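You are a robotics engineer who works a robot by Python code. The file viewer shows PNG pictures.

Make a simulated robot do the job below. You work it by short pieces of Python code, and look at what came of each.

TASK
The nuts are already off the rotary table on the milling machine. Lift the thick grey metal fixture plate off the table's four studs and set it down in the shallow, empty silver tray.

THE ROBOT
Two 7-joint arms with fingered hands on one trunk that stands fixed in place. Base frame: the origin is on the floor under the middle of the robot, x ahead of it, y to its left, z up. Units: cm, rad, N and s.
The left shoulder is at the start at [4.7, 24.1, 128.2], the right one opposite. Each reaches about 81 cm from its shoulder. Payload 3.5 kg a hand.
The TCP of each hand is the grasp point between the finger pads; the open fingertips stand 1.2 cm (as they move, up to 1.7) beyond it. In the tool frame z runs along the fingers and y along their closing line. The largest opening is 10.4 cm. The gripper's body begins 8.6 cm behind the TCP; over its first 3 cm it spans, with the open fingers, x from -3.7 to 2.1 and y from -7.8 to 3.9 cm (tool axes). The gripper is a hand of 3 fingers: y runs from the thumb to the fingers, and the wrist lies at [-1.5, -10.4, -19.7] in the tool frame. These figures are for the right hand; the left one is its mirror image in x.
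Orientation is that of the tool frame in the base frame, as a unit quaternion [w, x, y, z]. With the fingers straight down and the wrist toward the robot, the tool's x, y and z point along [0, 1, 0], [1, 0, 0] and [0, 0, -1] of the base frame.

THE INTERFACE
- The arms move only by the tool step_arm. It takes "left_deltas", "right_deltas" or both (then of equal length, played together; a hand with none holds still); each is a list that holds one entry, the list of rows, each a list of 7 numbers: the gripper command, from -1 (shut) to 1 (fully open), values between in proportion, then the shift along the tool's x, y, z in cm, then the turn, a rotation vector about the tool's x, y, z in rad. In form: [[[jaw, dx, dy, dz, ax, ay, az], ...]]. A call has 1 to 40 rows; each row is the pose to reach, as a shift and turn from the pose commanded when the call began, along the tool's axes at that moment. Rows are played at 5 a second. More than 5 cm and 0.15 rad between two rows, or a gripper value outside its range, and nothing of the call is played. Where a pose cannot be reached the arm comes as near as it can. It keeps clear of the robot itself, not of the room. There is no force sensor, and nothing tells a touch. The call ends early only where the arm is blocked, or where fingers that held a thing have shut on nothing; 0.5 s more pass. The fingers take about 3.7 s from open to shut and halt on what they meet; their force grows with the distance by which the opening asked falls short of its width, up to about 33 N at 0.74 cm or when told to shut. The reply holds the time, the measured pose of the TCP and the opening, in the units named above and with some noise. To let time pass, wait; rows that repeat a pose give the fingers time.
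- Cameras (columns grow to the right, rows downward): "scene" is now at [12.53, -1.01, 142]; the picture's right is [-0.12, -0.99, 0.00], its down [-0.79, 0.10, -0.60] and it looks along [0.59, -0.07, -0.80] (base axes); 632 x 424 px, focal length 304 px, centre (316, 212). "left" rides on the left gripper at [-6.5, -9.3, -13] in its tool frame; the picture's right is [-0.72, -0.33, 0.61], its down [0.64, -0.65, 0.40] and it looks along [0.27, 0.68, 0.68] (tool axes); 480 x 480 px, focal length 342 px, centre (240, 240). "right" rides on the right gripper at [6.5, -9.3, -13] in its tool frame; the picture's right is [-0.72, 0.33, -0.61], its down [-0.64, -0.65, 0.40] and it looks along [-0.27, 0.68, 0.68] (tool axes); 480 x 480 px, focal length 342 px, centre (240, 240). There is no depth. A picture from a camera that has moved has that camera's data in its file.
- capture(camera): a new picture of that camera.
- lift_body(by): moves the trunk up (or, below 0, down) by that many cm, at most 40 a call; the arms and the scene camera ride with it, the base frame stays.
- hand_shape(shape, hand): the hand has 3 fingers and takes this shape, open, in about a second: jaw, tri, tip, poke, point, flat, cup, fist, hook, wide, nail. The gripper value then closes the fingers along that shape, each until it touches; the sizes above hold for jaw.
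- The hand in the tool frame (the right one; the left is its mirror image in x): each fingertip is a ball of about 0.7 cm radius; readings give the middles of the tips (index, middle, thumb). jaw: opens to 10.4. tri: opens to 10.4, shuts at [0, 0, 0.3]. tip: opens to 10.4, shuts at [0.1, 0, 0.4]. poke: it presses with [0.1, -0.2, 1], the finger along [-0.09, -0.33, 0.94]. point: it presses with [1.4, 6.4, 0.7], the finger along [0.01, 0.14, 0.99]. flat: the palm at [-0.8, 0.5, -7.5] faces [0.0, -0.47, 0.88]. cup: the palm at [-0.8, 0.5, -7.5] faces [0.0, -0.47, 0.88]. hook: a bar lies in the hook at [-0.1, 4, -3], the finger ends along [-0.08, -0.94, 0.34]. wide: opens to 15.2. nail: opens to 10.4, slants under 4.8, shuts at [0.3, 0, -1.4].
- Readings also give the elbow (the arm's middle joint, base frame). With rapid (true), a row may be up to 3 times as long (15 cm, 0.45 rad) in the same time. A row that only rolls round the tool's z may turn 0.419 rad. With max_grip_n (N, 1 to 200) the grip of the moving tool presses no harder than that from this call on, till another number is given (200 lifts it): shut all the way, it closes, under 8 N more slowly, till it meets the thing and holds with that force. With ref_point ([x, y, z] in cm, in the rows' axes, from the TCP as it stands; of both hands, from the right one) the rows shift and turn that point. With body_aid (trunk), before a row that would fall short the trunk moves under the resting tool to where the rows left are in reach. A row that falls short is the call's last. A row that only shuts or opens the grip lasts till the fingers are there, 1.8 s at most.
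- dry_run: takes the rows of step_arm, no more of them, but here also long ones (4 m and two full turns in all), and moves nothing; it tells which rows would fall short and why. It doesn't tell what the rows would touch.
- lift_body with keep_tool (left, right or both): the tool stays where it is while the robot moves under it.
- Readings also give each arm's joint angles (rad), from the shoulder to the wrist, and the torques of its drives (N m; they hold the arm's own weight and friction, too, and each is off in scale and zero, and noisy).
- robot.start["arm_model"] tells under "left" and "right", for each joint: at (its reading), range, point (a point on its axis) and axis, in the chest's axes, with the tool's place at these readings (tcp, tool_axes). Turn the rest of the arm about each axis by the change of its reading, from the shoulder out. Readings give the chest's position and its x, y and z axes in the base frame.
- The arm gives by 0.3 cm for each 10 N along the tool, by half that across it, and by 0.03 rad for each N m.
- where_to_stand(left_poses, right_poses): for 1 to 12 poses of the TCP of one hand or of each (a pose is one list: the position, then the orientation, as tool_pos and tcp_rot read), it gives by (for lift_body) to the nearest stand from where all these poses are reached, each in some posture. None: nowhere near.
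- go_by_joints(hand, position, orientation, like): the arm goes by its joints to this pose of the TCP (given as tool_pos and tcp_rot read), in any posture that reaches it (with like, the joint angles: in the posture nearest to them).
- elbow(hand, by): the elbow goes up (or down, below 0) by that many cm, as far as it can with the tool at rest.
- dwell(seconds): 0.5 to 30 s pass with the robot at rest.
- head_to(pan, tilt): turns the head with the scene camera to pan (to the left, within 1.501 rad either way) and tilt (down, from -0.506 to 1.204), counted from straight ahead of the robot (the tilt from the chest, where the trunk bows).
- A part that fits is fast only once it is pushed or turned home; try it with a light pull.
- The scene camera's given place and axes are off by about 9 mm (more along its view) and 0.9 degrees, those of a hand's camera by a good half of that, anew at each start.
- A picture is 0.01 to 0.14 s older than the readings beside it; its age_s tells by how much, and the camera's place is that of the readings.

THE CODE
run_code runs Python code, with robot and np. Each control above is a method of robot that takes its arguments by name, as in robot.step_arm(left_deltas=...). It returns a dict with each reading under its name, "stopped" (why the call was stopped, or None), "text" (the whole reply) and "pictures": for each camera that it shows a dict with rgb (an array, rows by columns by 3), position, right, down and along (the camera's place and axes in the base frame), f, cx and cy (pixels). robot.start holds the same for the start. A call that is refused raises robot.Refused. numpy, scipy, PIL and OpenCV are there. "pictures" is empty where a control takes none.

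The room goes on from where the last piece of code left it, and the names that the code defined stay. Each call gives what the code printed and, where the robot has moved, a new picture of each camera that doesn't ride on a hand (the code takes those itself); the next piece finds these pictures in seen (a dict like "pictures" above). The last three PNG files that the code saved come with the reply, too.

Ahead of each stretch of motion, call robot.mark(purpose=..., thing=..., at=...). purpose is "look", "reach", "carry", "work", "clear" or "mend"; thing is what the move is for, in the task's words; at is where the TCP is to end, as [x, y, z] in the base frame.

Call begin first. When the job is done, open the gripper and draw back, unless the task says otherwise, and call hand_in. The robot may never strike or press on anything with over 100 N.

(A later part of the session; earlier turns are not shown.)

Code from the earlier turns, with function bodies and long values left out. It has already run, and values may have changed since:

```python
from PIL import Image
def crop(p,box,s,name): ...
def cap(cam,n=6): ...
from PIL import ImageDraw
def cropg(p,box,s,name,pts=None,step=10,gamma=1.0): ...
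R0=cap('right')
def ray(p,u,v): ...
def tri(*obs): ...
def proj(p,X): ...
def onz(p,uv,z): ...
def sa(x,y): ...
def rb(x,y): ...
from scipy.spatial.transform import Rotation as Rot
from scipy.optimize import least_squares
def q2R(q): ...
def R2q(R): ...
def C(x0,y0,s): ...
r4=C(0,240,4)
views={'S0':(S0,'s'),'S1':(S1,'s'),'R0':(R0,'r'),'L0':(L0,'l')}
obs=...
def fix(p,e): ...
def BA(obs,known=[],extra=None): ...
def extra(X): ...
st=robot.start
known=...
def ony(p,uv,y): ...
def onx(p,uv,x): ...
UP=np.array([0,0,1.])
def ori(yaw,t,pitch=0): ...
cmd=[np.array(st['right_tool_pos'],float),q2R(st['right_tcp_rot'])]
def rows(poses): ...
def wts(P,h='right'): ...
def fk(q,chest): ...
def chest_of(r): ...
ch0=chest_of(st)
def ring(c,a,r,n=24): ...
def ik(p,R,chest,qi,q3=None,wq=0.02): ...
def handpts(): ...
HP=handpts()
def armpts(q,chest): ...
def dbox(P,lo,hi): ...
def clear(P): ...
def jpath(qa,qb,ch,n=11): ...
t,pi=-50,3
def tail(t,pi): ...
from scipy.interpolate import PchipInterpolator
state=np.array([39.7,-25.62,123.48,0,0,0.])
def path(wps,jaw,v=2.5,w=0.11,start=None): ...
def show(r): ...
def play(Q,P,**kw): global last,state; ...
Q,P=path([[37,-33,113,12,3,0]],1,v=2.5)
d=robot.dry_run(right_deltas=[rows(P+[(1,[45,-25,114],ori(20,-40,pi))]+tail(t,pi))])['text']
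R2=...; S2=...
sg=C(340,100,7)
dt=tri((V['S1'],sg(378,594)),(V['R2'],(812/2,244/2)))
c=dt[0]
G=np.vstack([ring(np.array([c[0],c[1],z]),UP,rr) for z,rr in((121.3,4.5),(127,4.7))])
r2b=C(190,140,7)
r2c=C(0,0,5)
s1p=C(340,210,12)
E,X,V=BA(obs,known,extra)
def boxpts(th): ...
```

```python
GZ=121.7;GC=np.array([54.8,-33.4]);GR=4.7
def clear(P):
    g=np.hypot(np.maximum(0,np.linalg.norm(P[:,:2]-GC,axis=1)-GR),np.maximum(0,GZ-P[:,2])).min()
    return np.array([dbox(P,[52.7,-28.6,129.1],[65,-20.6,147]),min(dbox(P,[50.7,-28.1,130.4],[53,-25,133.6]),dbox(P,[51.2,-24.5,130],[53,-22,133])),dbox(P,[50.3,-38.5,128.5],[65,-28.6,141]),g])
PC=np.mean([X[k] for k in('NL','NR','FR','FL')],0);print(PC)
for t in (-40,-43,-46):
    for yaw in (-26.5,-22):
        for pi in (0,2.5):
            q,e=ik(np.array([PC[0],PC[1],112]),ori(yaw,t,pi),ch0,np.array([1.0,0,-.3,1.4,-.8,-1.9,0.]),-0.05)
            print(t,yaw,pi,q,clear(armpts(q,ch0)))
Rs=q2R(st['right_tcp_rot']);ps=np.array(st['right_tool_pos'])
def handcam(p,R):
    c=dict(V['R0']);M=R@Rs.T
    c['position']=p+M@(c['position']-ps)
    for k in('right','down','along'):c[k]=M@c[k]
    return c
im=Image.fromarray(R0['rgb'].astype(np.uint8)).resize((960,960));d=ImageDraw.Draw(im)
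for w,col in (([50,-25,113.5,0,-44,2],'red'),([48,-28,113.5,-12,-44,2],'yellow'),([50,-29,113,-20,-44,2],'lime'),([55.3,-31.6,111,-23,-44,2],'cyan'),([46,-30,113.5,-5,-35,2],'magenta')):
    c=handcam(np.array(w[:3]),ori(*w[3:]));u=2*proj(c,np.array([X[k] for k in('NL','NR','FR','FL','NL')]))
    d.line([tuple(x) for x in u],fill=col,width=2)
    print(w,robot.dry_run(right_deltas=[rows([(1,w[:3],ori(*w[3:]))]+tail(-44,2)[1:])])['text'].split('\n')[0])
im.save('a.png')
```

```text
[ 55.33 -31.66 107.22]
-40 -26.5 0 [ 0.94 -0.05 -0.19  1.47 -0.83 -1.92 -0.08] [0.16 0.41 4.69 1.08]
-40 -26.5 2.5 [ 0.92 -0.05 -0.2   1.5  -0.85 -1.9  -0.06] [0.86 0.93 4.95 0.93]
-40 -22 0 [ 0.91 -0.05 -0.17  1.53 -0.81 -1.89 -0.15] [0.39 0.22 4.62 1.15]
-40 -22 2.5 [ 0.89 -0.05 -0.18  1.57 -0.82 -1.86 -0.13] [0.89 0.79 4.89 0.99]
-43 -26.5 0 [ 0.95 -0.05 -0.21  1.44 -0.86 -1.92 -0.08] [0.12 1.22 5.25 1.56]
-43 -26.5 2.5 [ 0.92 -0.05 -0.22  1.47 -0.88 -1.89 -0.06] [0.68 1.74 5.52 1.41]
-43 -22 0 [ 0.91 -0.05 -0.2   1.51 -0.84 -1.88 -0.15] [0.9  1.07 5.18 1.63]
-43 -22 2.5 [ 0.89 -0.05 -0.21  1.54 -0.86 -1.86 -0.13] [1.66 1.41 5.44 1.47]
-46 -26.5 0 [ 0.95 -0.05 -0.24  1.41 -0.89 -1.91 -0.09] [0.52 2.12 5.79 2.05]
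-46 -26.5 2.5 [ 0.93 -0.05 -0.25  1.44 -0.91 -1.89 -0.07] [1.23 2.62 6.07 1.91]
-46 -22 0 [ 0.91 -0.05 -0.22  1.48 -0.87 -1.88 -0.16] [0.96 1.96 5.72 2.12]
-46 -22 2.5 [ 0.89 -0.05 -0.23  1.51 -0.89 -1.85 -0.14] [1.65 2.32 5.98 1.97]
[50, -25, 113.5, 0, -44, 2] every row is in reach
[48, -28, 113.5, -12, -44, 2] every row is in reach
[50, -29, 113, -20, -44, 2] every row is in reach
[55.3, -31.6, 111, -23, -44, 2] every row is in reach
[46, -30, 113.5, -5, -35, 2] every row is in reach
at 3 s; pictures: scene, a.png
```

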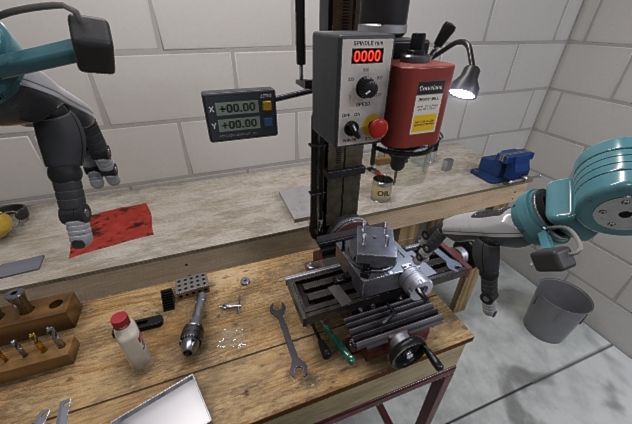

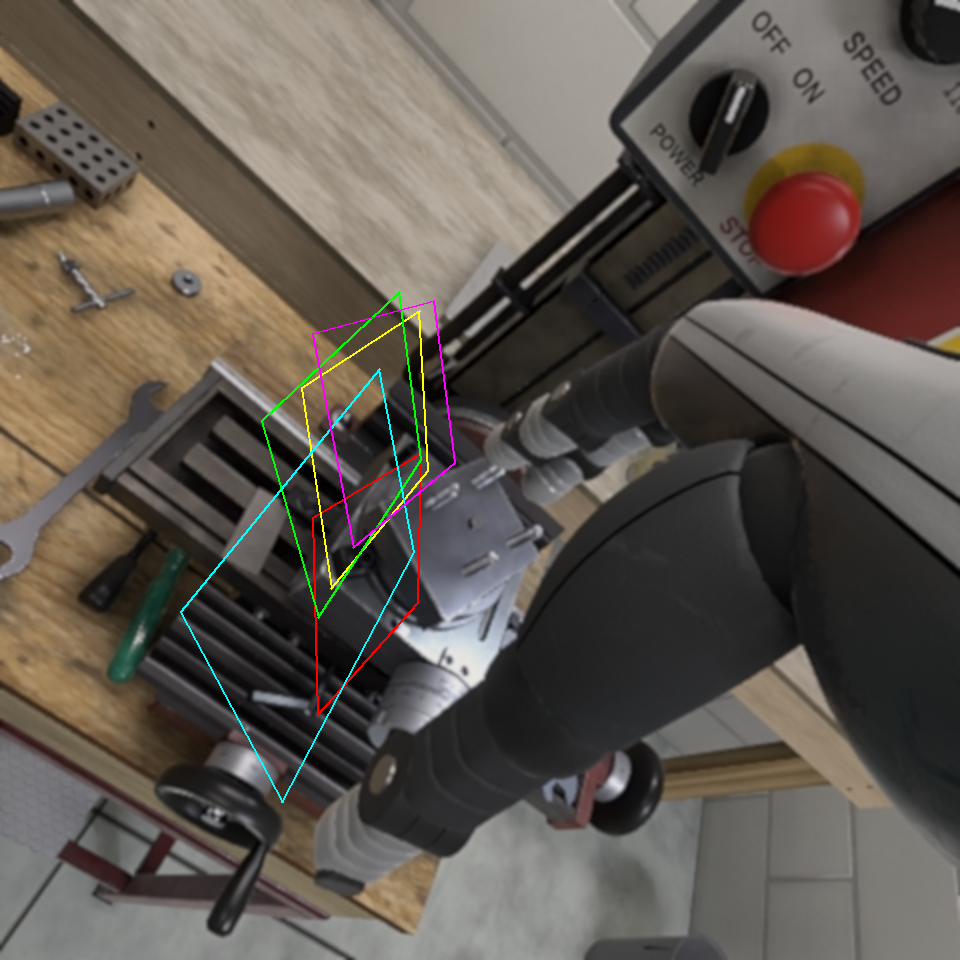

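```python
Q,P=path([[48,-28.5,113,-12,-45,2.5]],1,v=2.0,w=0.08)
cl=np.array([clear(p+HP@R.T) for j,p,R in P]);print(cl.min(0),len(P))
d=robot.dry_run(right_deltas=[rows(P+tail(-45,2.5)[1:])])['text'];print(d)
if d.startswith('every') and cl.min()>1.2:
    robot.mark(purpose='reach',thing='fixture plate',at=[48,-28.5,113])
    r3=play(Q,P)
    S3=cap('scene');R3=cap('right')
    views['R3']=(R3,'r');V['R3']=fix(R3,E['r']);V['S3']=fix(S3,E['s'])
    cropg(R3,(0,0,480,480),2,'a.png',step=40,gamma=0.8)
    cropg(R3,(100,130,280,330),5,'b.png',gamma=0.7,pts=proj(V['R3'],boxpts(2.2)))
    cropg(S3,(240,80,520,360),4,'c.png',step=20,gamma=0.8)
```

```text
[6.74 6.87 6.1  2.29] 14
every row is in reach
right fingertips at the last pose, as now bent (base frame): [[43.9, 18.4, 86.9], [45.1, 18.7, 88.1], [47.5, 7.2, 86.9]]
stopped None t 6.5
  right_tool_pos [47.96, -28.46, 112.91]
  right_tcp_rot [0.255, 0.723, 0.575, -0.286]
  right_opening 10.35
  right_fingertips [[0.6, 5.88, 0.33], [-1.12, 5.9, 0.43], [-0.02, -5.92, 0.22]]
  right_joint angles [-1.157, 2.559, 1.147, 1.976, 0.981, -1.908, 1.244]
  right_joint torques [15.43, 1.44, 4.62, -1.47, -0.44, -0.38, 0.05]
  right_elbow [30.48, -38.38, 135.78]
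  chest position [2.62, -0.08, 128.3]
  rot err (base, deg) [ 0.03  0.22 -0.06] pos err [-0.04  0.04 -0.09]
at 6 s; pictures: scene, a.png, b.png, c.png
```

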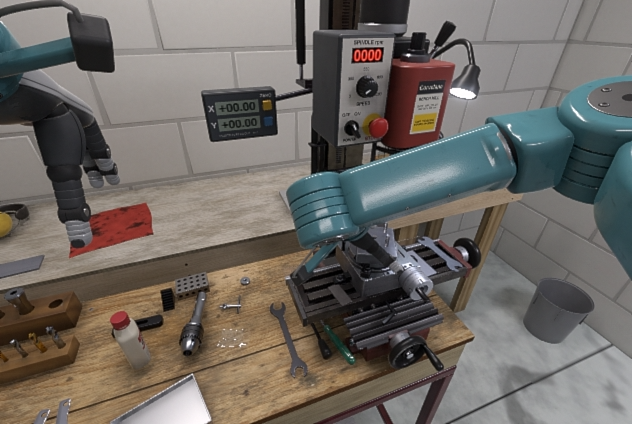

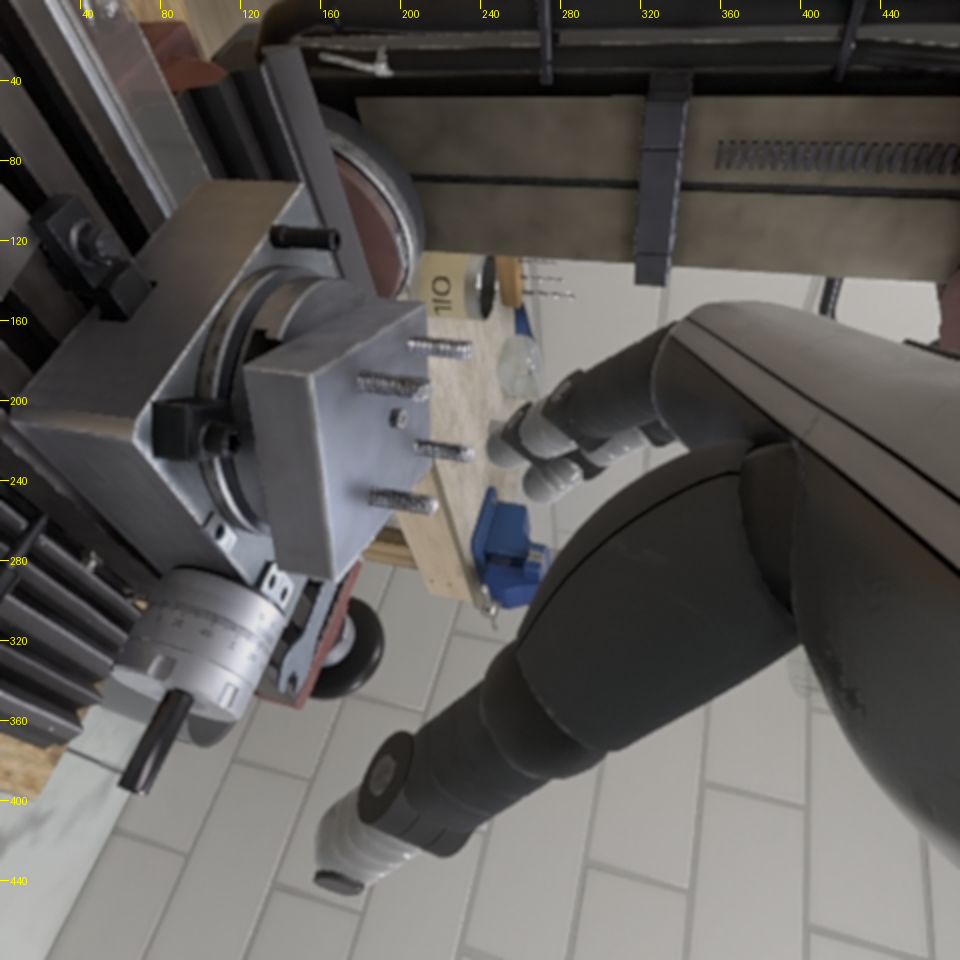

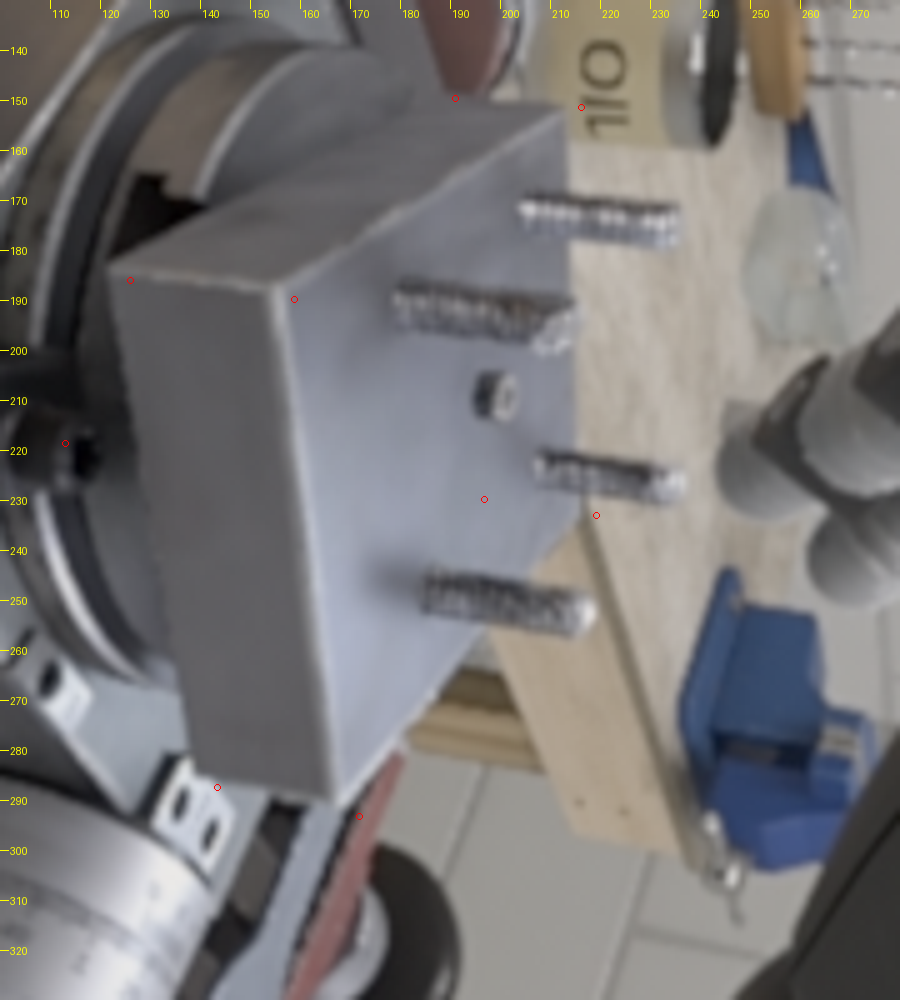

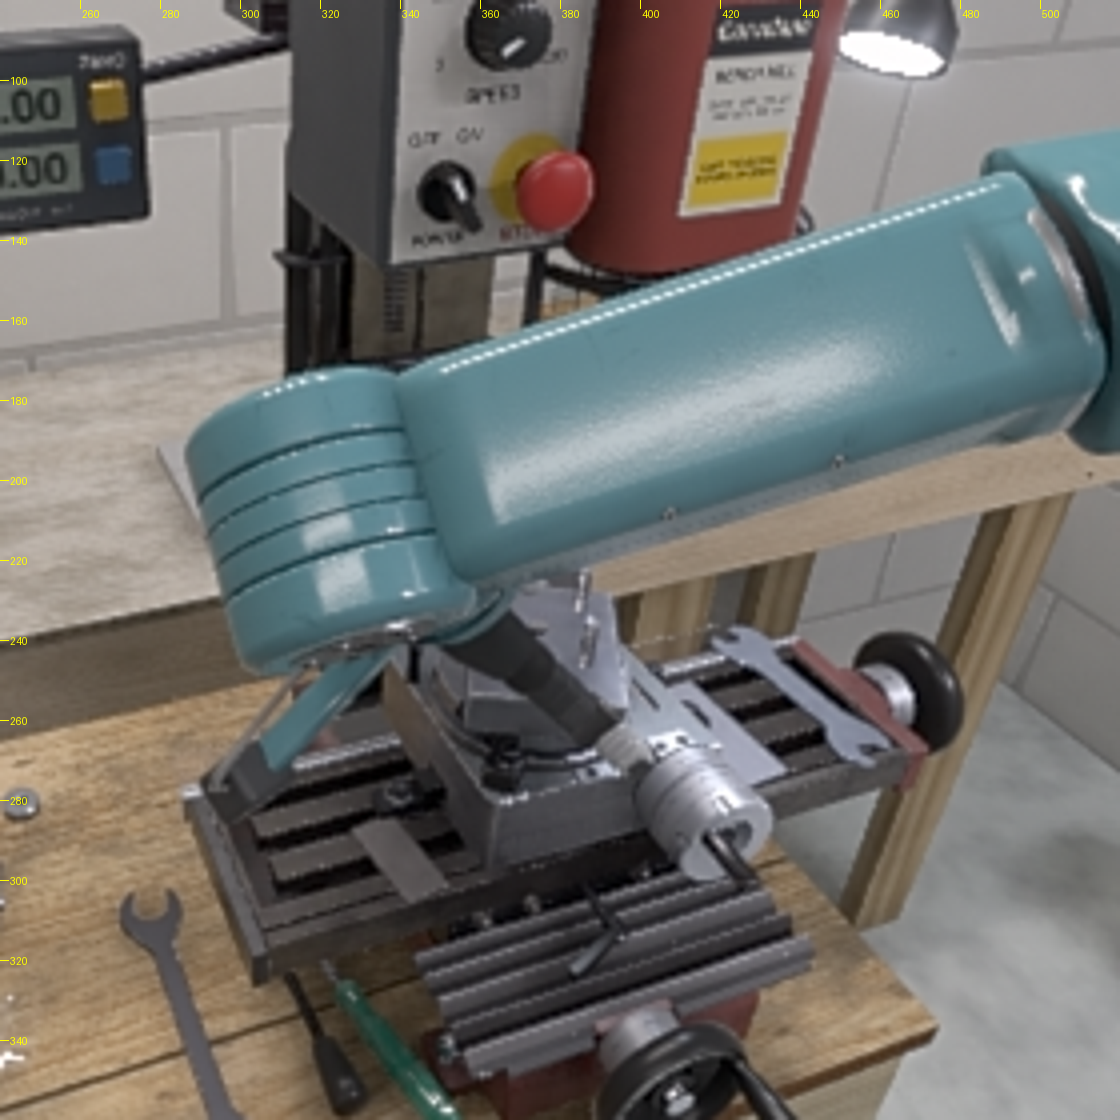

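```python
r3b=C(100,130,5)
for k,uv in {'NL':r3b(274,288),'NR':r3b(335,806),'FL':r3b(568,104),'FR':r3b(583,511),'ctr':r3b(506,396),'sNLtop':r3b(568,324),'sFLtop':r3b(675,226),'sFRtop':r3b(679,484),'sNRtop':r3b(586,613),'ix1':r3b(181,802),'ix2':r3b(210,833),'ix3':r3b(49,680)}.items(): obs[k]['R3']=uv
obs['NLb']={'R3':r3b(108,269),'R2':r2b(218,226)}
obs['NRb']={'R3':r3b(194,778),'R0':rb(338,797)}
def extra2(X):
    r=list(extra(X))
    for a in('NL','NR'): r+=list((X[a]-X[a+'b'])[:2]/0.03)
    r.append((X['NLb'][2]-X['NRb'][2])/0.03)
    r+=list((X['NL']+X['FR']-X['NR']-X['FL'])[:2]/0.03)
    r.append((X['FL']-X['NL'])@(X['NR']-X['NL'])/9/0.03)
    return np.array(r)
E,X,V=BA(obs,known,extra2)
for k in X: print(k,X[k])
PC=np.mean([X[k] for k in('NL','NR','FR','FL')],0);dl=X['FL']-X['NL']
print(PC,np.linalg.norm(dl),np.linalg.norm(X['NL']-X['NR']),np.degrees(np.arctan2(dl[1],dl[0])))
print(robot.dry_run(right_deltas=[rows(tail(-45,2.5)[1:])])['text'])
```

```text
cost 77.6220212529781 166 [-0.3  -0.91  0.18  0.34  0.54 -0.55  1.11  0.29 -0.28 -1.84 -1.68  0.41 -0.42  0.36 -0.57 -0.07 -0.09  0.66]
NL [ 53.02 -26.47 107.03]
NR [ 49.68 -33.04 106.98]
FR [ 57.81 -37.15 107.01]
FL [ 61.14 -30.59 107.03]
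ctr [ 56.13 -31.92 107.42]
sNLtop [ 55.18 -29.   109.42]
sFLtop [ 58.96 -30.95 109.42]
sFRtop [ 57.09 -34.92 109.4 ]
sNRtop [ 53.24 -32.91 109.44]
washer [73.72 -5.96 86.91]
h1 [77.41  3.97 88.77]
h2 [77.13  9.78 88.77]
h3 [74.06  9.61 88.78]
h4 [74.32  3.81 88.77]
k1 [69.51 -3.95 86.3 ]
k2 [63.83 -2.7  86.86]
wr [ 64.38 -11.17  86.28]
tFR [51.94  7.36 87.65]
tFL [48.06 20.47 87.66]
cap [60.23 17.58 98.81]
sl1 [ 91.31 -24.75  90.44]
sl2 [110.46 -24.62  90.64]
bc [ 40.67 -50.88  85.81]
mt [ 61.29 -13.85  97.13]
sh1 [ 54.92 -21.37  97.65]
sh2 [ 49.99 -24.59  97.59]
sh3 [ 49.69 -22.28  97.4 ]
ix1 [ 50.51 -36.27 102.66]
ix2 [ 50.59 -37.57 102.6 ]
ix3 [ 50.28 -32.16 102.44]
panLL [ 53.03 -21.27 129.23]
ON [ 53.47 -24.24 133.52]
OFF [ 53.49 -22.5  133.52]
SPEED [ 53.48 -25.05 134.85]
stop [ 51.26 -26.86 131.76]
clamp [ 51.64 -28.13 103.87]
bcorner [ 50.66 -26.92 101.78]
NLb [ 53.03 -26.47 104.79]
NRb [ 49.68 -33.04 104.78]
[ 55.41 -31.81 107.01] 9.103693316372539 7.372959324333522 -26.891732901450084
right hand would fall short: row 1, 2, 3, 4, 5, 6, 7 (row 1: joint 1, 2 at its end (1 is at the shoulder); short by 8.3 cm and 0.244 rad; another posture of the arm reaches the last pose; with body_aid the robot looks for a place from which the rows are in reach)
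right fingertips at the last pose, as now bent (base frame): [[43.9, 18.4, 86.9], [45.1, 18.7, 88.1], [47.5, 7.2, 86.9]]
at 6 s; pictures: scene
```

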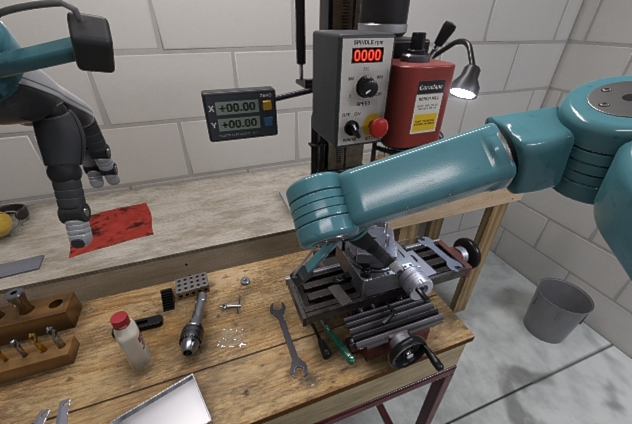

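```python
qn=np.array(r3['right_joint angles']);ch=chest_of(r3)
def sim(P,q):
    out=[]
    for j,p,R in P:
        q,e=ik(np.array(p,float),R,ch,q,wq=0.1);out.append(q)
    return np.array(out)
for A in ([38,-34,112,0,10,0],[40,-33,112,0,20,0],[41,-32,113,5,25,0],[40,-34,111,10,15,0],[42,-31,113,10,30,5]):
    Q,P=path([A],1,v=2.5,w=0.11)
    qs=sim(P,qn);pts=fk(qs[-1],ch)[2]
    d=robot.dry_run(right_deltas=[rows(P+[(1,[48,-28.5,113],ori(-12,-45,2.5))]+tail(-45,2.5)[1:])])['text'].split('\n')[0][:60]
    print(A,len(P),qs[-1],pts[5],pts[3],round(np.linalg.norm(pts[5]-[4.65,-54.4,128.2]),1),np.array([clear(p+HP@R.T) for j,p,R in P]).min(0),d)
```

```text
[38, -34, 112, 0, 10, 0] 11 [-1.07  1.47  1.29  2.36  1.33 -1.11  0.81] [ 27.56 -38.91 131.16] [  4.57 -54.41 127.27] 27.8 [6.86 6.97 6.01 1.94] right hand would fall short: row 13, 14, 15, 16, 17, 18, 19 
[40, -33, 112, 0, 20, 0] 13 [-1.13  1.48  1.29  2.25  1.46 -0.95  0.76] [ 29.56 -41.17 130.01] [  5.03 -54.42 127.46] 28.3 [6.79 6.89 5.85 1.55] right hand would fall short: row 15, 16, 17, 18, 19, 20, 21 
[41, -32, 113, 5, 25, 0] 14 [-1.14  1.52  1.3   2.15  1.66 -0.89  0.58] [ 31.44 -42.58 130.23] [  6.17 -54.39 127.91] 29.4 [6.75 6.85 5.48 1.25] right hand would fall short: row 16, 17, 18, 19, 20, 21, 22 
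[40, -34, 111, 10, 15, 0] 13 [-1.11  1.51  1.26  2.18  1.55 -0.95  0.48] [ 30.85 -42.28 129.66] [  5.71 -54.4  127.63] 28.9 [6.84 6.95 6.08 1.69] right hand would fall short: row 15, 16, 17, 18, 19, 20, 21 
[42, -31, 113, 10, 30, 5] 15 [-1.15  1.53  1.24  2.09  1.84 -0.74  0.35] [ 32.29 -44.05 128.35] [  6.28 -54.38 127.76] 29.5 [6.74 6.85 5.45 1.23] right hand would fall short: row 17, 18, 19, 20, 21, 22, 23
at 6 s; pictures: scene
```

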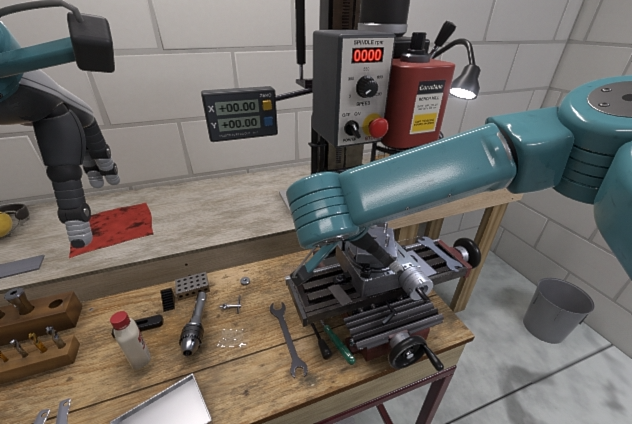

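```python
HP2=np.vstack([HP]+[ring(np.array([0,-6,z]),UP,1.1,8) for z in(0.8,-2,-5)]+[ring(np.array([x,5.9,1.0]),UP,0.7,6) for x in(0.6,-1.1)])
def armpts(q,chest):
    p,R,pts,axs=fk(q,chest)
    P=[p+HP2@R.T]+[ring(pts[5]+d*axs[5],axs[5],3.5,16) for d in(-4.0,0,4.0)]
    fa=-axs[4]
    P+=[ring(pts[5]+d*fa,fa,4.0,16) for d in(4,8,12,16,22,28)]
    return np.vstack(P)
def low(P): return min(dbox(P,[49.5,-37.5,90],[62,-26,109.5]),dbox(P,[41,-42,90],[62,-26,103.5]),dbox(P,[33,-60,80],[62,-13,98]))
def jeval(qa,qb):
    T=[];c=[];lo=[];an=[]
    Ra=fk(qa,ch)[1]
    for u in np.linspace(0,1,21):
        q=qa+(qb-qa)*u;p,R,pts,axs=fk(q,ch);P=armpts(q,ch);T.append(p);c.append(clear(P).min());lo.append(low(P))
    T=np.array(T);return 'len %.1f'%np.linalg.norm(np.diff(T,axis=0),axis=1).sum(),T.min(0),T.max(0),round(min(c),1),round(min(lo),1)
for A in ([48,-28.5,113,-12,-45,2.5],[41,-29,113,-5,-25,0],[38,-30,113,0,-10,0],[37,-32,113,0,0,0]):
    qa=qn if A[0]==48 else sim(path([A],1)[1],qn)[-1]
    print('A',A,qa)
    for B,q2 in (([38,-33,114,0,-5,0],0.9),([41,-31,114,-5,-20,0],0.7),([44,-30,114,-8,-32,1],0.5)):
        qb,e=ik(np.array(B[:3],float),ori(*B[3:]),ch,np.array([1.2,q2,-1.2,2.2,.6,-1.6,0.8]),q2)
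        print('   B',B,qb,round(e,2),*jeval(qa,qb))
```

```text
A [48, -28.5, 113, -12, -45, 2.5] [-1.16  2.56  1.15  1.98  0.98 -1.91  1.24]
   B [38, -33, 114, 0, -5, 0] [ 0.57  0.91  0.02  2.45  0.96 -2.01  0.63] 0.0 len 54.8 [ 32.7  -51.95 112.67] [ 47.99 -28.46 121.8 ] 0.0 2.2
   B [41, -31, 114, -5, -20, 0] [ 1.21  1.03 -0.87  2.38  0.86 -2.01  0.94] 0.01 len 68.2 [ 31.62 -55.73 111.09] [ 47.99 -28.46 123.39] 0.0 2.2
   B [44, -30, 114, -8, -32, 1] [ 2.58  0.53 -2.57  2.24  1.24 -1.29  1.48] 0.0 len 92.8 [ 32.4  -57.16 102.31] [ 47.99 -22.09 120.78] 0.0 0.0
A [41, -29, 113, -5, -25, 0] [-1.09  2.17  1.26  2.38  1.04 -1.73  1.29]
   B [38, -33, 114, 0, -5, 0] [ 0.57  0.91  0.02  2.45  0.96 -2.01  0.63] 0.0 len 36.0 [ 33.41 -46.08 112.89] [ 41.   -29.   117.65] 4.1 2.8
   B [41, -31, 114, -5, -20, 0] [ 1.21  1.03 -0.87  2.38  0.86 -2.01  0.94] 0.01 len 42.3 [ 33.79 -47.59 111.19] [ 41.01 -29.   117.16] 4.1 2.8
   B [44, -30, 114, -8, -32, 1] [ 2.58  0.53 -2.57  2.24  1.24 -1.29  1.48] 0.0 len 62.8 [ 35.28 -43.86 104.9 ] [ 44.   -17.43 114.37] 2.1 0.0
A [38, -30, 113, 0, -10, 0] [-1.06  1.82  1.31  2.5   1.11 -1.47  1.14]
   B [38, -33, 114, 0, -5, 0] [ 0.57  0.91  0.02  2.45  0.96 -2.01  0.63] 0.0 len 24.3 [ 34.33 -42.29 112.71] [ 38.   -30.   115.05] 7.0 5.3
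   B [41, -31, 114, -5, -20, 0] [ 1.21  1.03 -0.87  2.38  0.86 -2.01  0.94] 0.01 len 26.4 [ 35.31 -41.69 110.69] [ 41.01 -30.   114.  ] 4.1 3.0
   B [44, -30, 114, -8, -32, 1] [ 2.58  0.53 -2.57  2.24  1.24 -1.29  1.48] 0.0 len 52.1 [ 36.23 -35.91 106.79] [ 44.   -12.74 114.  ] 2.1 0.3
A [37, -32, 113, 0, 0, 0] [-1.04  1.59  1.32  2.48  1.21 -1.31  0.98]
   B [38, -33, 114, 0, -5, 0] [ 0.57  0.91  0.02  2.45  0.96 -2.01  0.63] 0.0 len 17.7 [ 34.71 -40.36 112.12] [ 38. -32. 114.] 7.0 6.0
   B [41, -31, 114, -5, -20, 0] [ 1.21  1.03 -0.87  2.38  0.86 -2.01  0.94] 0.01 len 18.6 [ 35.77 -38.59 109.88] [ 41.01 -31.   114.  ] 4.1 2.8
   B [44, -30, 114, -8, -32, 1] [ 2.58  0.53 -2.57  2.24  1.24 -1.29  1.48] 0.0 len 52.5 [ 36.35 -33.77 106.84] [ 44.    -9.42 114.  ] 2.1 0.4
at 6 s; pictures: none, as the robot has not moved
```

```python
Q,P=path([[41,-30,113,-6,-25,1],[37,-32,113.5,0,0,0]],1,v=2.5,w=0.12)
print(len(P),np.array([clear(p+HP@R.T) for j,p,R in P]).min(0),min(low(p+HP2@R.T) for j,p,R in P))
d=robot.dry_run(right_deltas=[rows(P)])['text'];print(d)
if d.startswith('every'):
    robot.mark(purpose='mend',thing='arm posture for the fixture plate',at=[37,-32,113.5])
    r4=play(Q,P);qa=np.array(r4['right_joint angles']);ch=chest_of(r4)
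    for B,q2 in (([41,-31,114,-5,-20,0],0.9),([41,-32,114,0,-15,0],0.9),([42,-32,114,5,-20,0],0.8),([42,-31,114,15,-25,0],0.7),([43,-30,114,20,-30,2],0.5)):
        qb,e=ik(np.array(B[:3],float),ori(*B[3:]),ch,np.array([1.0,q2,-.7,2.2,.6,-1.8,0.8]),q2)
        print('   B',B,qb,round(e,2),*jeval(qa,qb))
        P2=path([[48,-28.5,113,-12,-45,2.5],[55.4,-31.8,111.5,-24,-45,2.5]],1,start=B)[1]
        qs=sim(P2,qb);print('      ',qs[len(qs)//2],qs[-1],clear(armpts(qs[-1],ch)))
```

```text
9 [7.05 7.16 6.6  2.64] 2.1451801190147393
every row is in reach
right fingertips at the last pose, as now bent (base frame): [[42.8, -31.4, 113.2], [42.9, -33.1, 113.1], [31.1, -32.0, 113.3]]
stopped None t 8.6
  right_tool_pos [36.98, -31.92, 113.47]
  right_tcp_rot [0.001, 0.707, 0.708, 0.002]
  right_opening 10.35
  right_fingertips [[0.6, 5.88, 0.33], [-1.12, 5.9, 0.43], [-0.02, -5.92, 0.22]]
  right_joint angles [-0.681, 1.59, 0.969, 2.484, 1.222, -1.304, 0.979]
  right_joint torques [6.52, 6.43, 4.43, -1.19, -0.22, 0.5, 0.04]
  right_elbow [8.05, -54.08, 129.26]
  chest position [2.63, 0.07, 128.39]
  rot err (base, deg) [ 0.08 -0.24  0.08] pos err [-0.02  0.08 -0.03]
   B [41, -31, 114, -5, -20, 0] [ 1.2   1.03 -0.86  2.38  0.86 -2.01  0.93] 0.0 len 14.9 [ 36.37 -36.91 110.45] [ 41. -31. 114.] 4.1 2.9
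       [ 1.85  0.61 -1.85  1.92  0.87 -1.99  1.16] [ 1.79  0.5  -1.87  1.48  0.86 -1.88  1.06] [1.18 2.08 3.61 1.87]
   B [41, -32, 114, 0, -15, 0] [ 0.84  0.95 -0.39  2.39  0.82 -2.01  0.68] 0.0 len 15.5 [ 36.54 -38.39 111.4 ] [ 41.  -31.9 114. ] 4.0 3.4
       [ 1.86  0.68 -1.83  2.08  0.87 -2.01  1.18] [ 1.79  0.5  -1.86  1.48  0.85 -1.88  1.06] [1.2  2.09 3.6  1.87]
   B [42, -32, 114, 5, -20, 0] [ 0.86  0.92 -0.42  2.37  0.75 -2.01  0.54] 0.01 len 17.2 [ 36.7  -38.93 111.04] [ 42.  -31.9 114. ] 3.1 2.7
       [ 1.85  0.66 -1.83  2.05  0.86 -2.01  1.17] [ 1.78  0.5  -1.86  1.48  0.84 -1.88  1.06] [1.21 2.09 3.6  1.87]
   B [42, -31, 114, 15, -25, 0] [ 0.79  0.85 -0.35  2.42  0.69 -2.01  0.32] 0.01 len 18.5 [ 36.52 -39.05 110.79] [ 42.01 -31.   114.  ] 3.8 2.8
       [ 1.85  0.68 -1.81  2.08  0.85 -2.01  1.15] [ 1.78  0.5  -1.86  1.48  0.84 -1.88  1.05] [1.21 2.09 3.6  1.87]
   B [43, -30, 114, 20, -30, 2] [ 0.74  0.74 -0.33  2.44  0.53 -2.01  0.15] 0.02 len 21.3 [ 36.63 -39.7  110.22] [ 43.01 -30.   113.99] 4.1 2.2
       [ 1.85  0.65 -1.83  2.03  0.86 -2.01  1.16] [ 1.78  0.5  -1.85  1.48  0.84 -1.89  1.05] [1.21 2.1  3.6  1.87]
at 9 s; pictures: scene
```

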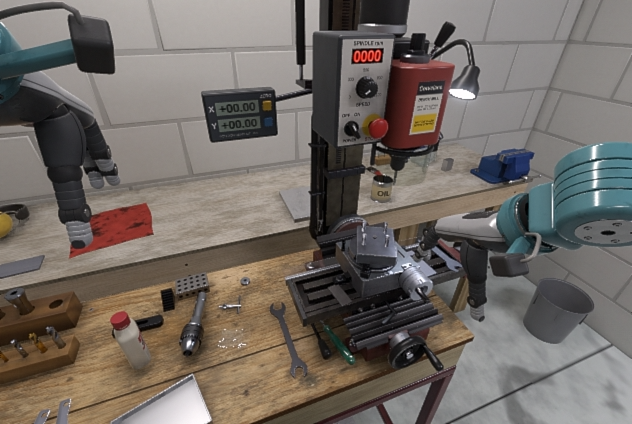

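```python
B=[40.5,-32,114,-3,-10,0]
qb,e=ik(np.array(B[:3],float),ori(*B[3:]),ch,np.array([1.2,1.2,-.9,2.3,1.0,-1.7,0.9]),1.2)
ev=jeval(qa,qb);print(qb,e,ev)
if e<0.05 and ev[3]>3 and ev[4]>3 and qb[0]>0.7:
    robot.mark(purpose='mend',thing='arm posture for the fixture plate',at=B[:3])
    try:
        r5=robot.go_by_joints(hand='right',position=B[:3],orientation=R2q(ori(*B[3:])),like=[float(x) for x in qb])
        cmd[0]=np.array(B[:3],float);cmd[1]=ori(*B[3:]);state=np.array(B,float);show(r5)
        print(robot.dry_run(right_deltas=[rows([(1,[48,-28.5,113],ori(-12,-45,2.5))]+tail(-45,2.5)[1:])])['text'])
    except robot.Refused as ex: print('refused',ex)
```

```text
[ 1.06  1.2  -0.68  2.39  1.01 -1.76  0.92] 2.7962031929242258e-05 ('len 9.8', array([ 36.85, -35.79, 112.27]), array([ 40.5, -31.9, 114. ]), np.float64(4.6), np.float64(4.0))
stopped None t 12.1
  right_tool_pos [40.39, -31.96, 114.09]
  right_tcp_rot [0.059, 0.723, 0.685, -0.062]
  right_opening 10.35
  right_fingertips [[0.6, 5.88, 0.33], [-1.12, 5.9, 0.43], [-0.02, -5.92, 0.22]]
  right_joint angles [-0.696, 1.88, 0.909, 2.393, 1.147, -1.351, 1.143]
  right_joint torques [7.97, 5.7, 4.69, -1.54, -0.34, 0.25, 0.08]
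  right_elbow [13.93, -52.4, 135.31]
  chest position [2.62, 0.02, 128.66]
  rot err (base, deg) [ 0.18 -0.03 -0.09] pos err [-0.11  0.04  0.09]
right hand would fall short: row 2, 3, 4, 5, 6, 7, 8 (row 2: joint 1, 2 at its end (1 is at the shoulder); short by 8.7 cm and 0.244 rad; another posture of the arm reaches the last pose; with body_aid the robot looks for a place from which the rows are in reach)
right fingertips at the last pose, as now bent (base frame): [[43.9, 18.3, 86.9], [45.1, 18.7, 88.1], [47.5, 7.2, 86.9]]
at 12 s; pictures: scene
```

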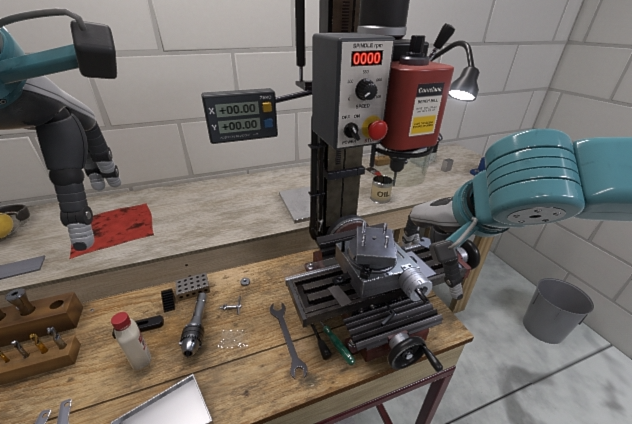

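```python
print(r5['text'])
qa=np.array(r5['right_joint angles']);ch=chest_of(r5)
import inspect
try: print(inspect.signature(robot.go_by_joints), robot.go_by_joints.__doc__)
except Exception as ex: print(ex)
# self-motion of this pose, normal branch
q=qb.copy()
def ikq(p,R,qi,idx,val):
    def f(q):
        pp,RR,_,_=fk(q,ch);return np.concatenate([pp-p,30*Rot.from_matrix(RR@R.T).as_rotvec(),0.01*(q-qi),[q[idx]-val]])
    s=least_squares(f,qi);return s.x
for q1 in (0.4,0.6,0.8,1.0,1.3,1.6,1.9,2.2,2.5):
    q=ikq(cmd[0],cmd[1],q,0,q1);print(q,fk(q,ch)[2][3])
```

```text
time: 12.1
left_tool_pos: [46.52, 8.48, 129.41]
left_tcp_rot: [-0.001, 0.707, 0.707, 0.0]
left_opening: 10.36
left_shape: jaw
left_fingertips: [[-0.64, 5.76, 0.32], [1.08, 5.87, 0.43], [-0.03, -5.88, 0.18]]
left_joint angles: [1.766, 0.379, -0.993, 1.817, 1.148, -2.007, 1.201]
left_joint torques: [11.82, 0.55, 4.9, -1.17, -0.48, 0.33, 0.08]
left_elbow: [33.03, 33.17, 133.8]
right_tool_pos: [40.39, -31.96, 114.09]
right_tcp_rot: [0.059, 0.723, 0.685, -0.062]
right_opening: 10.35
right_shape: jaw
right_fingertips: [[0.6, 5.88, 0.33], [-1.12, 5.9, 0.43], [-0.02, -5.92, 0.22]]
right_joint angles: [-0.696, 1.88, 0.909, 2.393, 1.147, -1.351, 1.143]
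right_joint torques: [7.97, 5.7, 4.69, -1.54, -0.34, 0.25, 0.08]
right_elbow: [13.93, -52.4, 135.31]
trunk travel left (down, up): [-37.7, 37.7]
chest position: [2.62, 0.02, 128.66]
chest axes: [[0.9974, 0.0, -0.0723], [0.0, 1.0, 0.0], [0.0723, 0.0, 0.9974]]
head pan, tilt: [-0.351, 0.579]
(**given) None
[ 0.68  0.49 -0.    2.39  0.44 -2.3   0.26] [ 22.15 -38.23 108.3 ]
[ 0.68  0.49 -0.    2.39  0.43 -2.3   0.26] [ 22.18 -38.17 108.28]
[ 0.8   1.   -0.34  2.39  0.89 -1.96  0.77] [ 18.02 -48.88 117.53]
[ 1.    1.18 -0.62  2.39  0.99 -1.78  0.9 ] [ 16.49 -51.25 122.53]
[ 1.3   1.28 -0.97  2.39  1.05 -1.66  0.98] [ 15.52 -52.21 126.34]
[ 1.6   1.31 -1.31  2.39  1.08 -1.57  1.03] [ 14.95 -52.51 128.82]
[ 1.9   1.32 -1.63  2.39  1.1  -1.5   1.07] [ 14.51 -52.56 130.93]
[ 2.2   1.3  -1.96  2.39  1.12 -1.43  1.1 ] [ 14.1  -52.43 133.14]
[ 2.5   1.25 -2.3   2.39  1.15 -1.33  1.15] [ 13.62 -51.98 136.  ]
at 12 s; pictures: none, as the robot has not moved
```

```python
A=[37.5,-35.5,111,0,12,0]
Q,P=path([A],1,v=2.5,w=0.12)
print(len(P),sim(P,qa)[-1],np.array([clear(p+HP@R.T) for j,p,R in P]).min(0),min(low(p+HP2@R.T) for j,p,R in P))
d=robot.dry_run(right_deltas=[rows(P)])['text'];print(d)
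if d.startswith('every'):
    robot.mark(purpose='mend',thing='arm posture for the fixture plate',at=A[:3])
    r6=play(Q,P)
    if r6['right_joint angles'][1]<1.52:
        r7=robot.elbow(hand='right',by=-10);show(r7)
        print(robot.dry_run(right_deltas=[rows(path([[48,-28.5,113,-12,-45,2.5]],1)[1]+tail(-45,2.5)[1:])])['text'])
```

```text
6 [-0.69  1.35  0.92  2.33  1.33 -1.14  0.69] [10.88 10.55  8.35  4.98] 4.133174061699297
every row is in reach
right fingertips at the last pose, as now bent (base frame): [[43.3, -34.9, 110.8], [43.4, -36.5, 110.4], [31.6, -35.5, 110.8]]
stopped None t 13.8
  right_tool_pos [37.41, -35.47, 111.1]
  right_tcp_rot [-0.073, 0.702, 0.705, 0.074]
  right_opening 10.35
  right_fingertips [[0.6, 5.88, 0.33], [-1.12, 5.9, 0.43], [-0.02, -5.92, 0.22]]
  right_joint angles [-0.656, 1.344, 0.892, 2.335, 1.332, -1.155, 0.688]
  right_joint torques [5.06, 7.19, 4.95, 0.15, -0.15, 0.57, -0.01]
  right_elbow [2.74, -53.9, 123.78]
  chest position [2.61, 0.01, 128.66]
  rot err (base, deg) [-0.07 -0.11  0.23] pos err [-0.09  0.03  0.1 ]
stopped None t 15.2
  right_tool_pos [37.41, -35.46, 111.07]
  right_tcp_rot [-0.073, 0.702, 0.705, 0.074]
  right_opening 10.35
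  right_fingertips [[0.6, 5.88, 0.33], [-1.12, 5.9, 0.43], [-0.02, -5.92, 0.22]]
  right_joint angles [-0.016, 1.038, 0.48, 2.337, 1.218, -1.534, 0.569]
  right_joint torques [5.08, 9.27, 3.67, 0.61, -0.11, 0.68, 0.04]
  right_elbow [5.87, -50.78, 114.14]
  chest position [2.72, 0.0, 128.67]
  rot err (base, deg) [-0.07 -0.11  0.23] pos err [-0.09  0.04  0.07]
every row is in reach
right fingertips at the last pose, as now bent (base frame): [[43.9, 18.3, 86.9], [45.1, 18.7, 88.1], [47.5, 7.2, 86.9]]
at 15 s; pictures: scene
```

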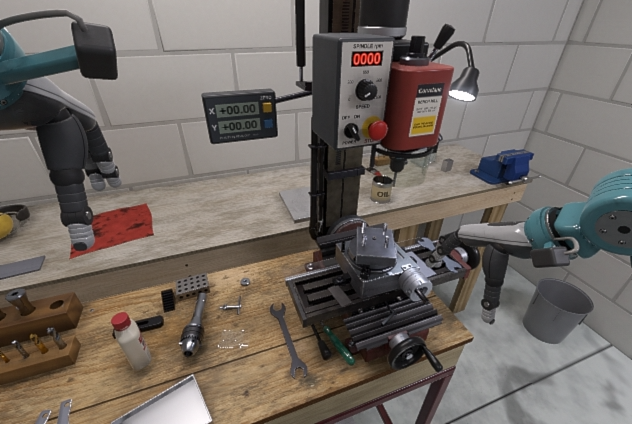

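```python
ch=chest_of(r7);qa=np.array(r7['right_joint angles'])
p,R,pts,axs=fk(qn,chest_of(r3));off=np.array(r3['right_tool_pos'])-p;print(off);pts=pts+off
V['S3']=fix(S3,E['s'])
PP=np.vstack([ring(pts[5]+d*axs[5],axs[5],3.0) for d in(-3.2,3.2)]+[ring(pts[5]-d*axs[4],axs[4],3.0) for d in(8,16)])
cropg(S3,(260,100,540,300),4,'a.png',step=20,pts=proj(V['S3'],PP))
Q,P=path([[47,-29.5,113,-10,-38,2],[53.5,-31,112,-20,-45,2],[55.4,-31.8,110.5,-24.5,-45,2]],1,v=2.2,w=0.09)
qs=sim(P,qa)
for x,q in zip(Q,qs): print(x,q,clear(armpts(q,ch)))
```

```text
[-0.03  0.   -0.16]
[ 37.52 -35.17 111.14  -0.01  10.36   0.08] [ 0.    1.06  0.45  2.35  1.2  -1.54  0.6 ] [15.51 15.25 12.16  8.39]
[ 37.61 -34.54 111.39  -0.06   7.09   0.24] [ 0.05  1.12  0.37  2.39  1.16 -1.54  0.66] [14.94 14.61 11.95  8.22]
[ 37.86 -33.65 111.75  -0.27   2.19   0.49] [ 0.18  1.19  0.2   2.43  1.1  -1.57  0.75] [14.18 13.79 11.63  7.97]
[ 38.25 -32.82 112.06  -0.61  -2.71   0.73] [ 0.41  1.17 -0.03  2.46  1.02 -1.68  0.79] [13.54 13.12 11.12  7.51]
[ 38.8  -32.07 112.32  -1.12  -7.58   0.96] [ 0.6   1.09 -0.21  2.47  0.92 -1.83  0.79] [13.   12.59 10.41  6.82]
[ 39.5  -31.4  112.54  -1.81 -12.43   1.19] [ 0.74  1.   -0.36  2.47  0.81 -1.96  0.78] [12.29 11.95  9.65  6.05]
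[ 40.39 -30.82 112.72  -2.69 -17.24   1.4 ] [ 0.91  0.99 -0.59  2.45  0.76 -2.01  0.83] [11.4  11.14  8.85  5.25]
[ 41.45 -30.33 112.85  -3.79 -22.     1.6 ] [ 1.16  1.   -0.9   2.4   0.76 -2.01  0.93] [10.29 10.14  8.03  4.42]
[ 42.73 -29.94 112.94  -5.14 -26.69   1.77] [ 1.39  0.97 -1.18  2.34  0.76 -2.01  1.01] [9.19 9.18 7.24 3.57]
[ 44.22 -29.67 112.98  -6.78 -31.27   1.9 ] [ 1.56  0.9  -1.41  2.26  0.77 -2.01  1.06] [8.21 8.32 6.52 2.74]
[ 45.95 -29.52 113.    -8.76 -35.7    1.99] [ 1.67  0.82 -1.56  2.16  0.78 -2.01  1.09] [7.4  7.52 5.99 2.06]
[ 47.96 -29.58 112.96 -11.22 -39.73   2.  ] [ 1.72  0.73 -1.66  2.03  0.79 -2.01  1.09] [6.52 6.49 5.91 1.57]
[ 50.   -30.   112.73 -14.13 -42.52   2.  ] [ 1.72  0.67 -1.69  1.89  0.77 -2.01  1.06] [5.37 5.09 6.2  0.85]
[ 51.99 -30.54 112.38 -17.28 -44.39   2.  ] [ 1.71  0.61 -1.71  1.75  0.75 -1.99  1.03] [3.94 4.16 6.01 0.93]
[ 53.91 -31.14 111.82 -20.86 -45.     2.  ] [ 1.7   0.56 -1.72  1.6   0.74 -1.97  1.01] [2.26 2.81 4.78 1.56]
[ 54.94 -31.58 110.98 -23.29 -45.     2.  ] [ 1.68  0.53 -1.72  1.51  0.74 -1.95  1.01] [1.74 2.48 3.97 2.08]
[ 55.4 -31.8 110.5 -24.5 -45.    2. ] [ 1.67  0.51 -1.73  1.47  0.73 -1.94  1.01] [1.62 2.45 3.64 2.44]
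at 15 s; pictures: a.png
```

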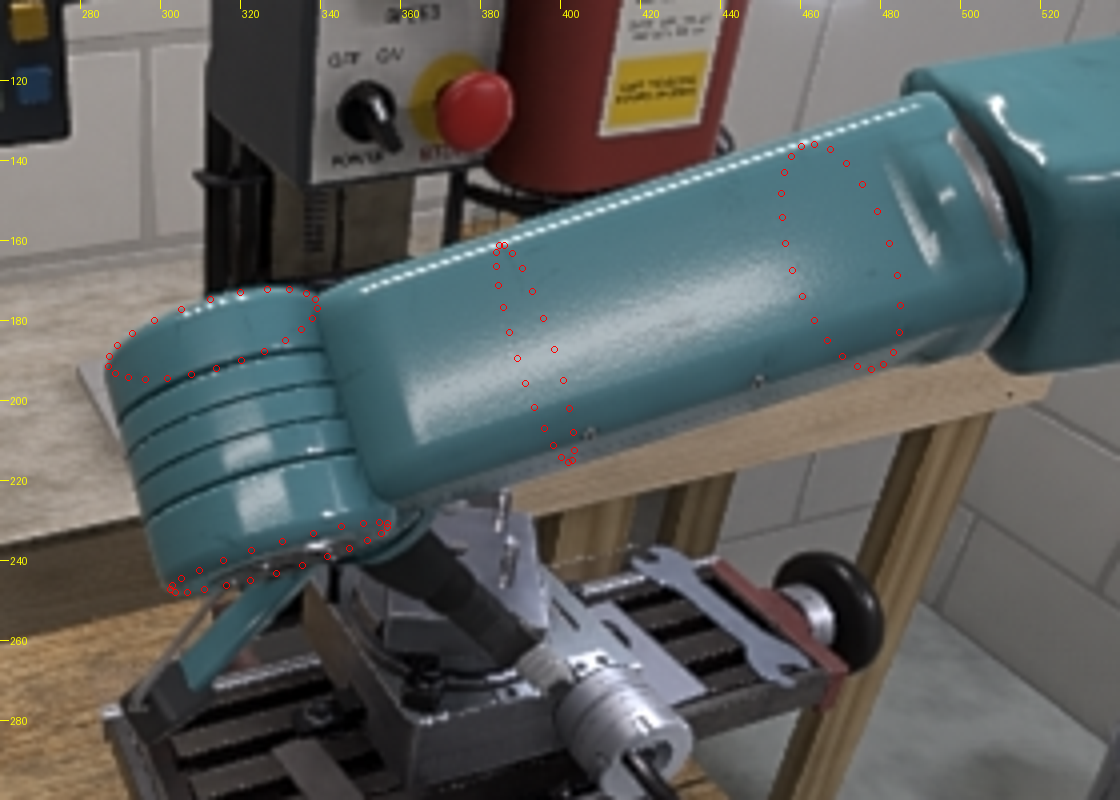

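```python
def armpts(q,chest):
    p,R,pts,axs=fk(q,chest)
    P=[p+HP2@R.T]+[ring(pts[5]+d*axs[5],axs[5],3.1,16) for d in(-3.3,0,3.3)]
    P+=[ring(pts[5]-d*axs[4],axs[4],3.5,16) for d in(3,6,9,12,16,22,28)]
    return np.vstack(P)
FC=np.array([(x,y,z) for x in(0.6,-1.12) for y,z in((5.9,.4),(6.5,-1.2),(5.8,-3.3),(4.5,-5))]+[(0,-5.92,z) for z in(.2,-1.5,-3,-5)])
def studclear(p,R):
    F=p+FC@R.T
    return min(np.hypot(np.linalg.norm(F[:,:2]-X[k][:2],axis=1),np.maximum(0,F[:,2]-X[k][2])).min() for k in('sNLtop','sFLtop','sFRtop','sNRtop'))-1.15
Q,P=path([[46,-28,112.3,-8,-40,2],[52.5,-29.7,111.9,-19,-45,2],[55.4,-31.8,110.2,-25,-44,2]],1,v=2.2,w=0.09)
qs=sim(P,qa)
cl=np.array([clear(armpts(q,ch)) for q in qs]).min(0);sc=min(studclear(p,R) for j,p,R in P);print(len(P),cl,sc)
d=robot.dry_run(right_deltas=[rows(P+tail(-44,2)[2:])])['text'];print(d)
if d.startswith('every') and cl.min()>1.5 and sc>0.8:
    robot.mark(purpose='reach',thing='fixture plate',at=[55.4,-31.8,110.2])
    r8=play(Q,P)
    S4=cap('scene');R4=cap('right')
    views['R4']=(R4,'r');V['R4']=fix(R4,E['r']);V['S4']=fix(S4,E['s'])
    cropg(R4,(0,0,480,480),2,'a.png',step=40,gamma=0.8)
    cropg(R4,(30,160,300,430),4,'b.png',gamma=0.7,pts=proj(V['R4'],boxpts(2.22)),step=20)
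    cropg(S4,(240,80,520,360),4,'c.png',step=20,gamma=0.8)
```

```text
18 [2.26 2.2  3.98 1.99] 1.1169000809302827
every row is in reach
right fingertips at the last pose, as now bent (base frame): [[43.9, 18.3, 86.9], [45.1, 18.7, 88.0], [47.5, 7.2, 87.0]]
stopped None t 19.2
  right_tool_pos [55.55, -31.78, 110.26]
  right_tcp_rot [0.216, 0.784, 0.493, -0.309]
  right_opening 10.35
  right_fingertips [[0.6, 5.88, 0.33], [-1.12, 5.9, 0.43], [-0.02, -5.92, 0.22]]
  right_joint angles [1.838, 0.468, -1.984, 1.452, 0.948, -1.801, 1.124]
  right_joint torques [17.81, 0.4, 4.35, -1.22, -0.5, -0.31, 0.1]
  right_elbow [32.31, -35.57, 132.56]
  chest position [2.53, 0.11, 128.49]
  rot err (base, deg) [-0.22  0.16  0.11] pos err [0.15 0.02 0.06]
at 19 s; pictures: scene, a.png, b.png, c.png
```

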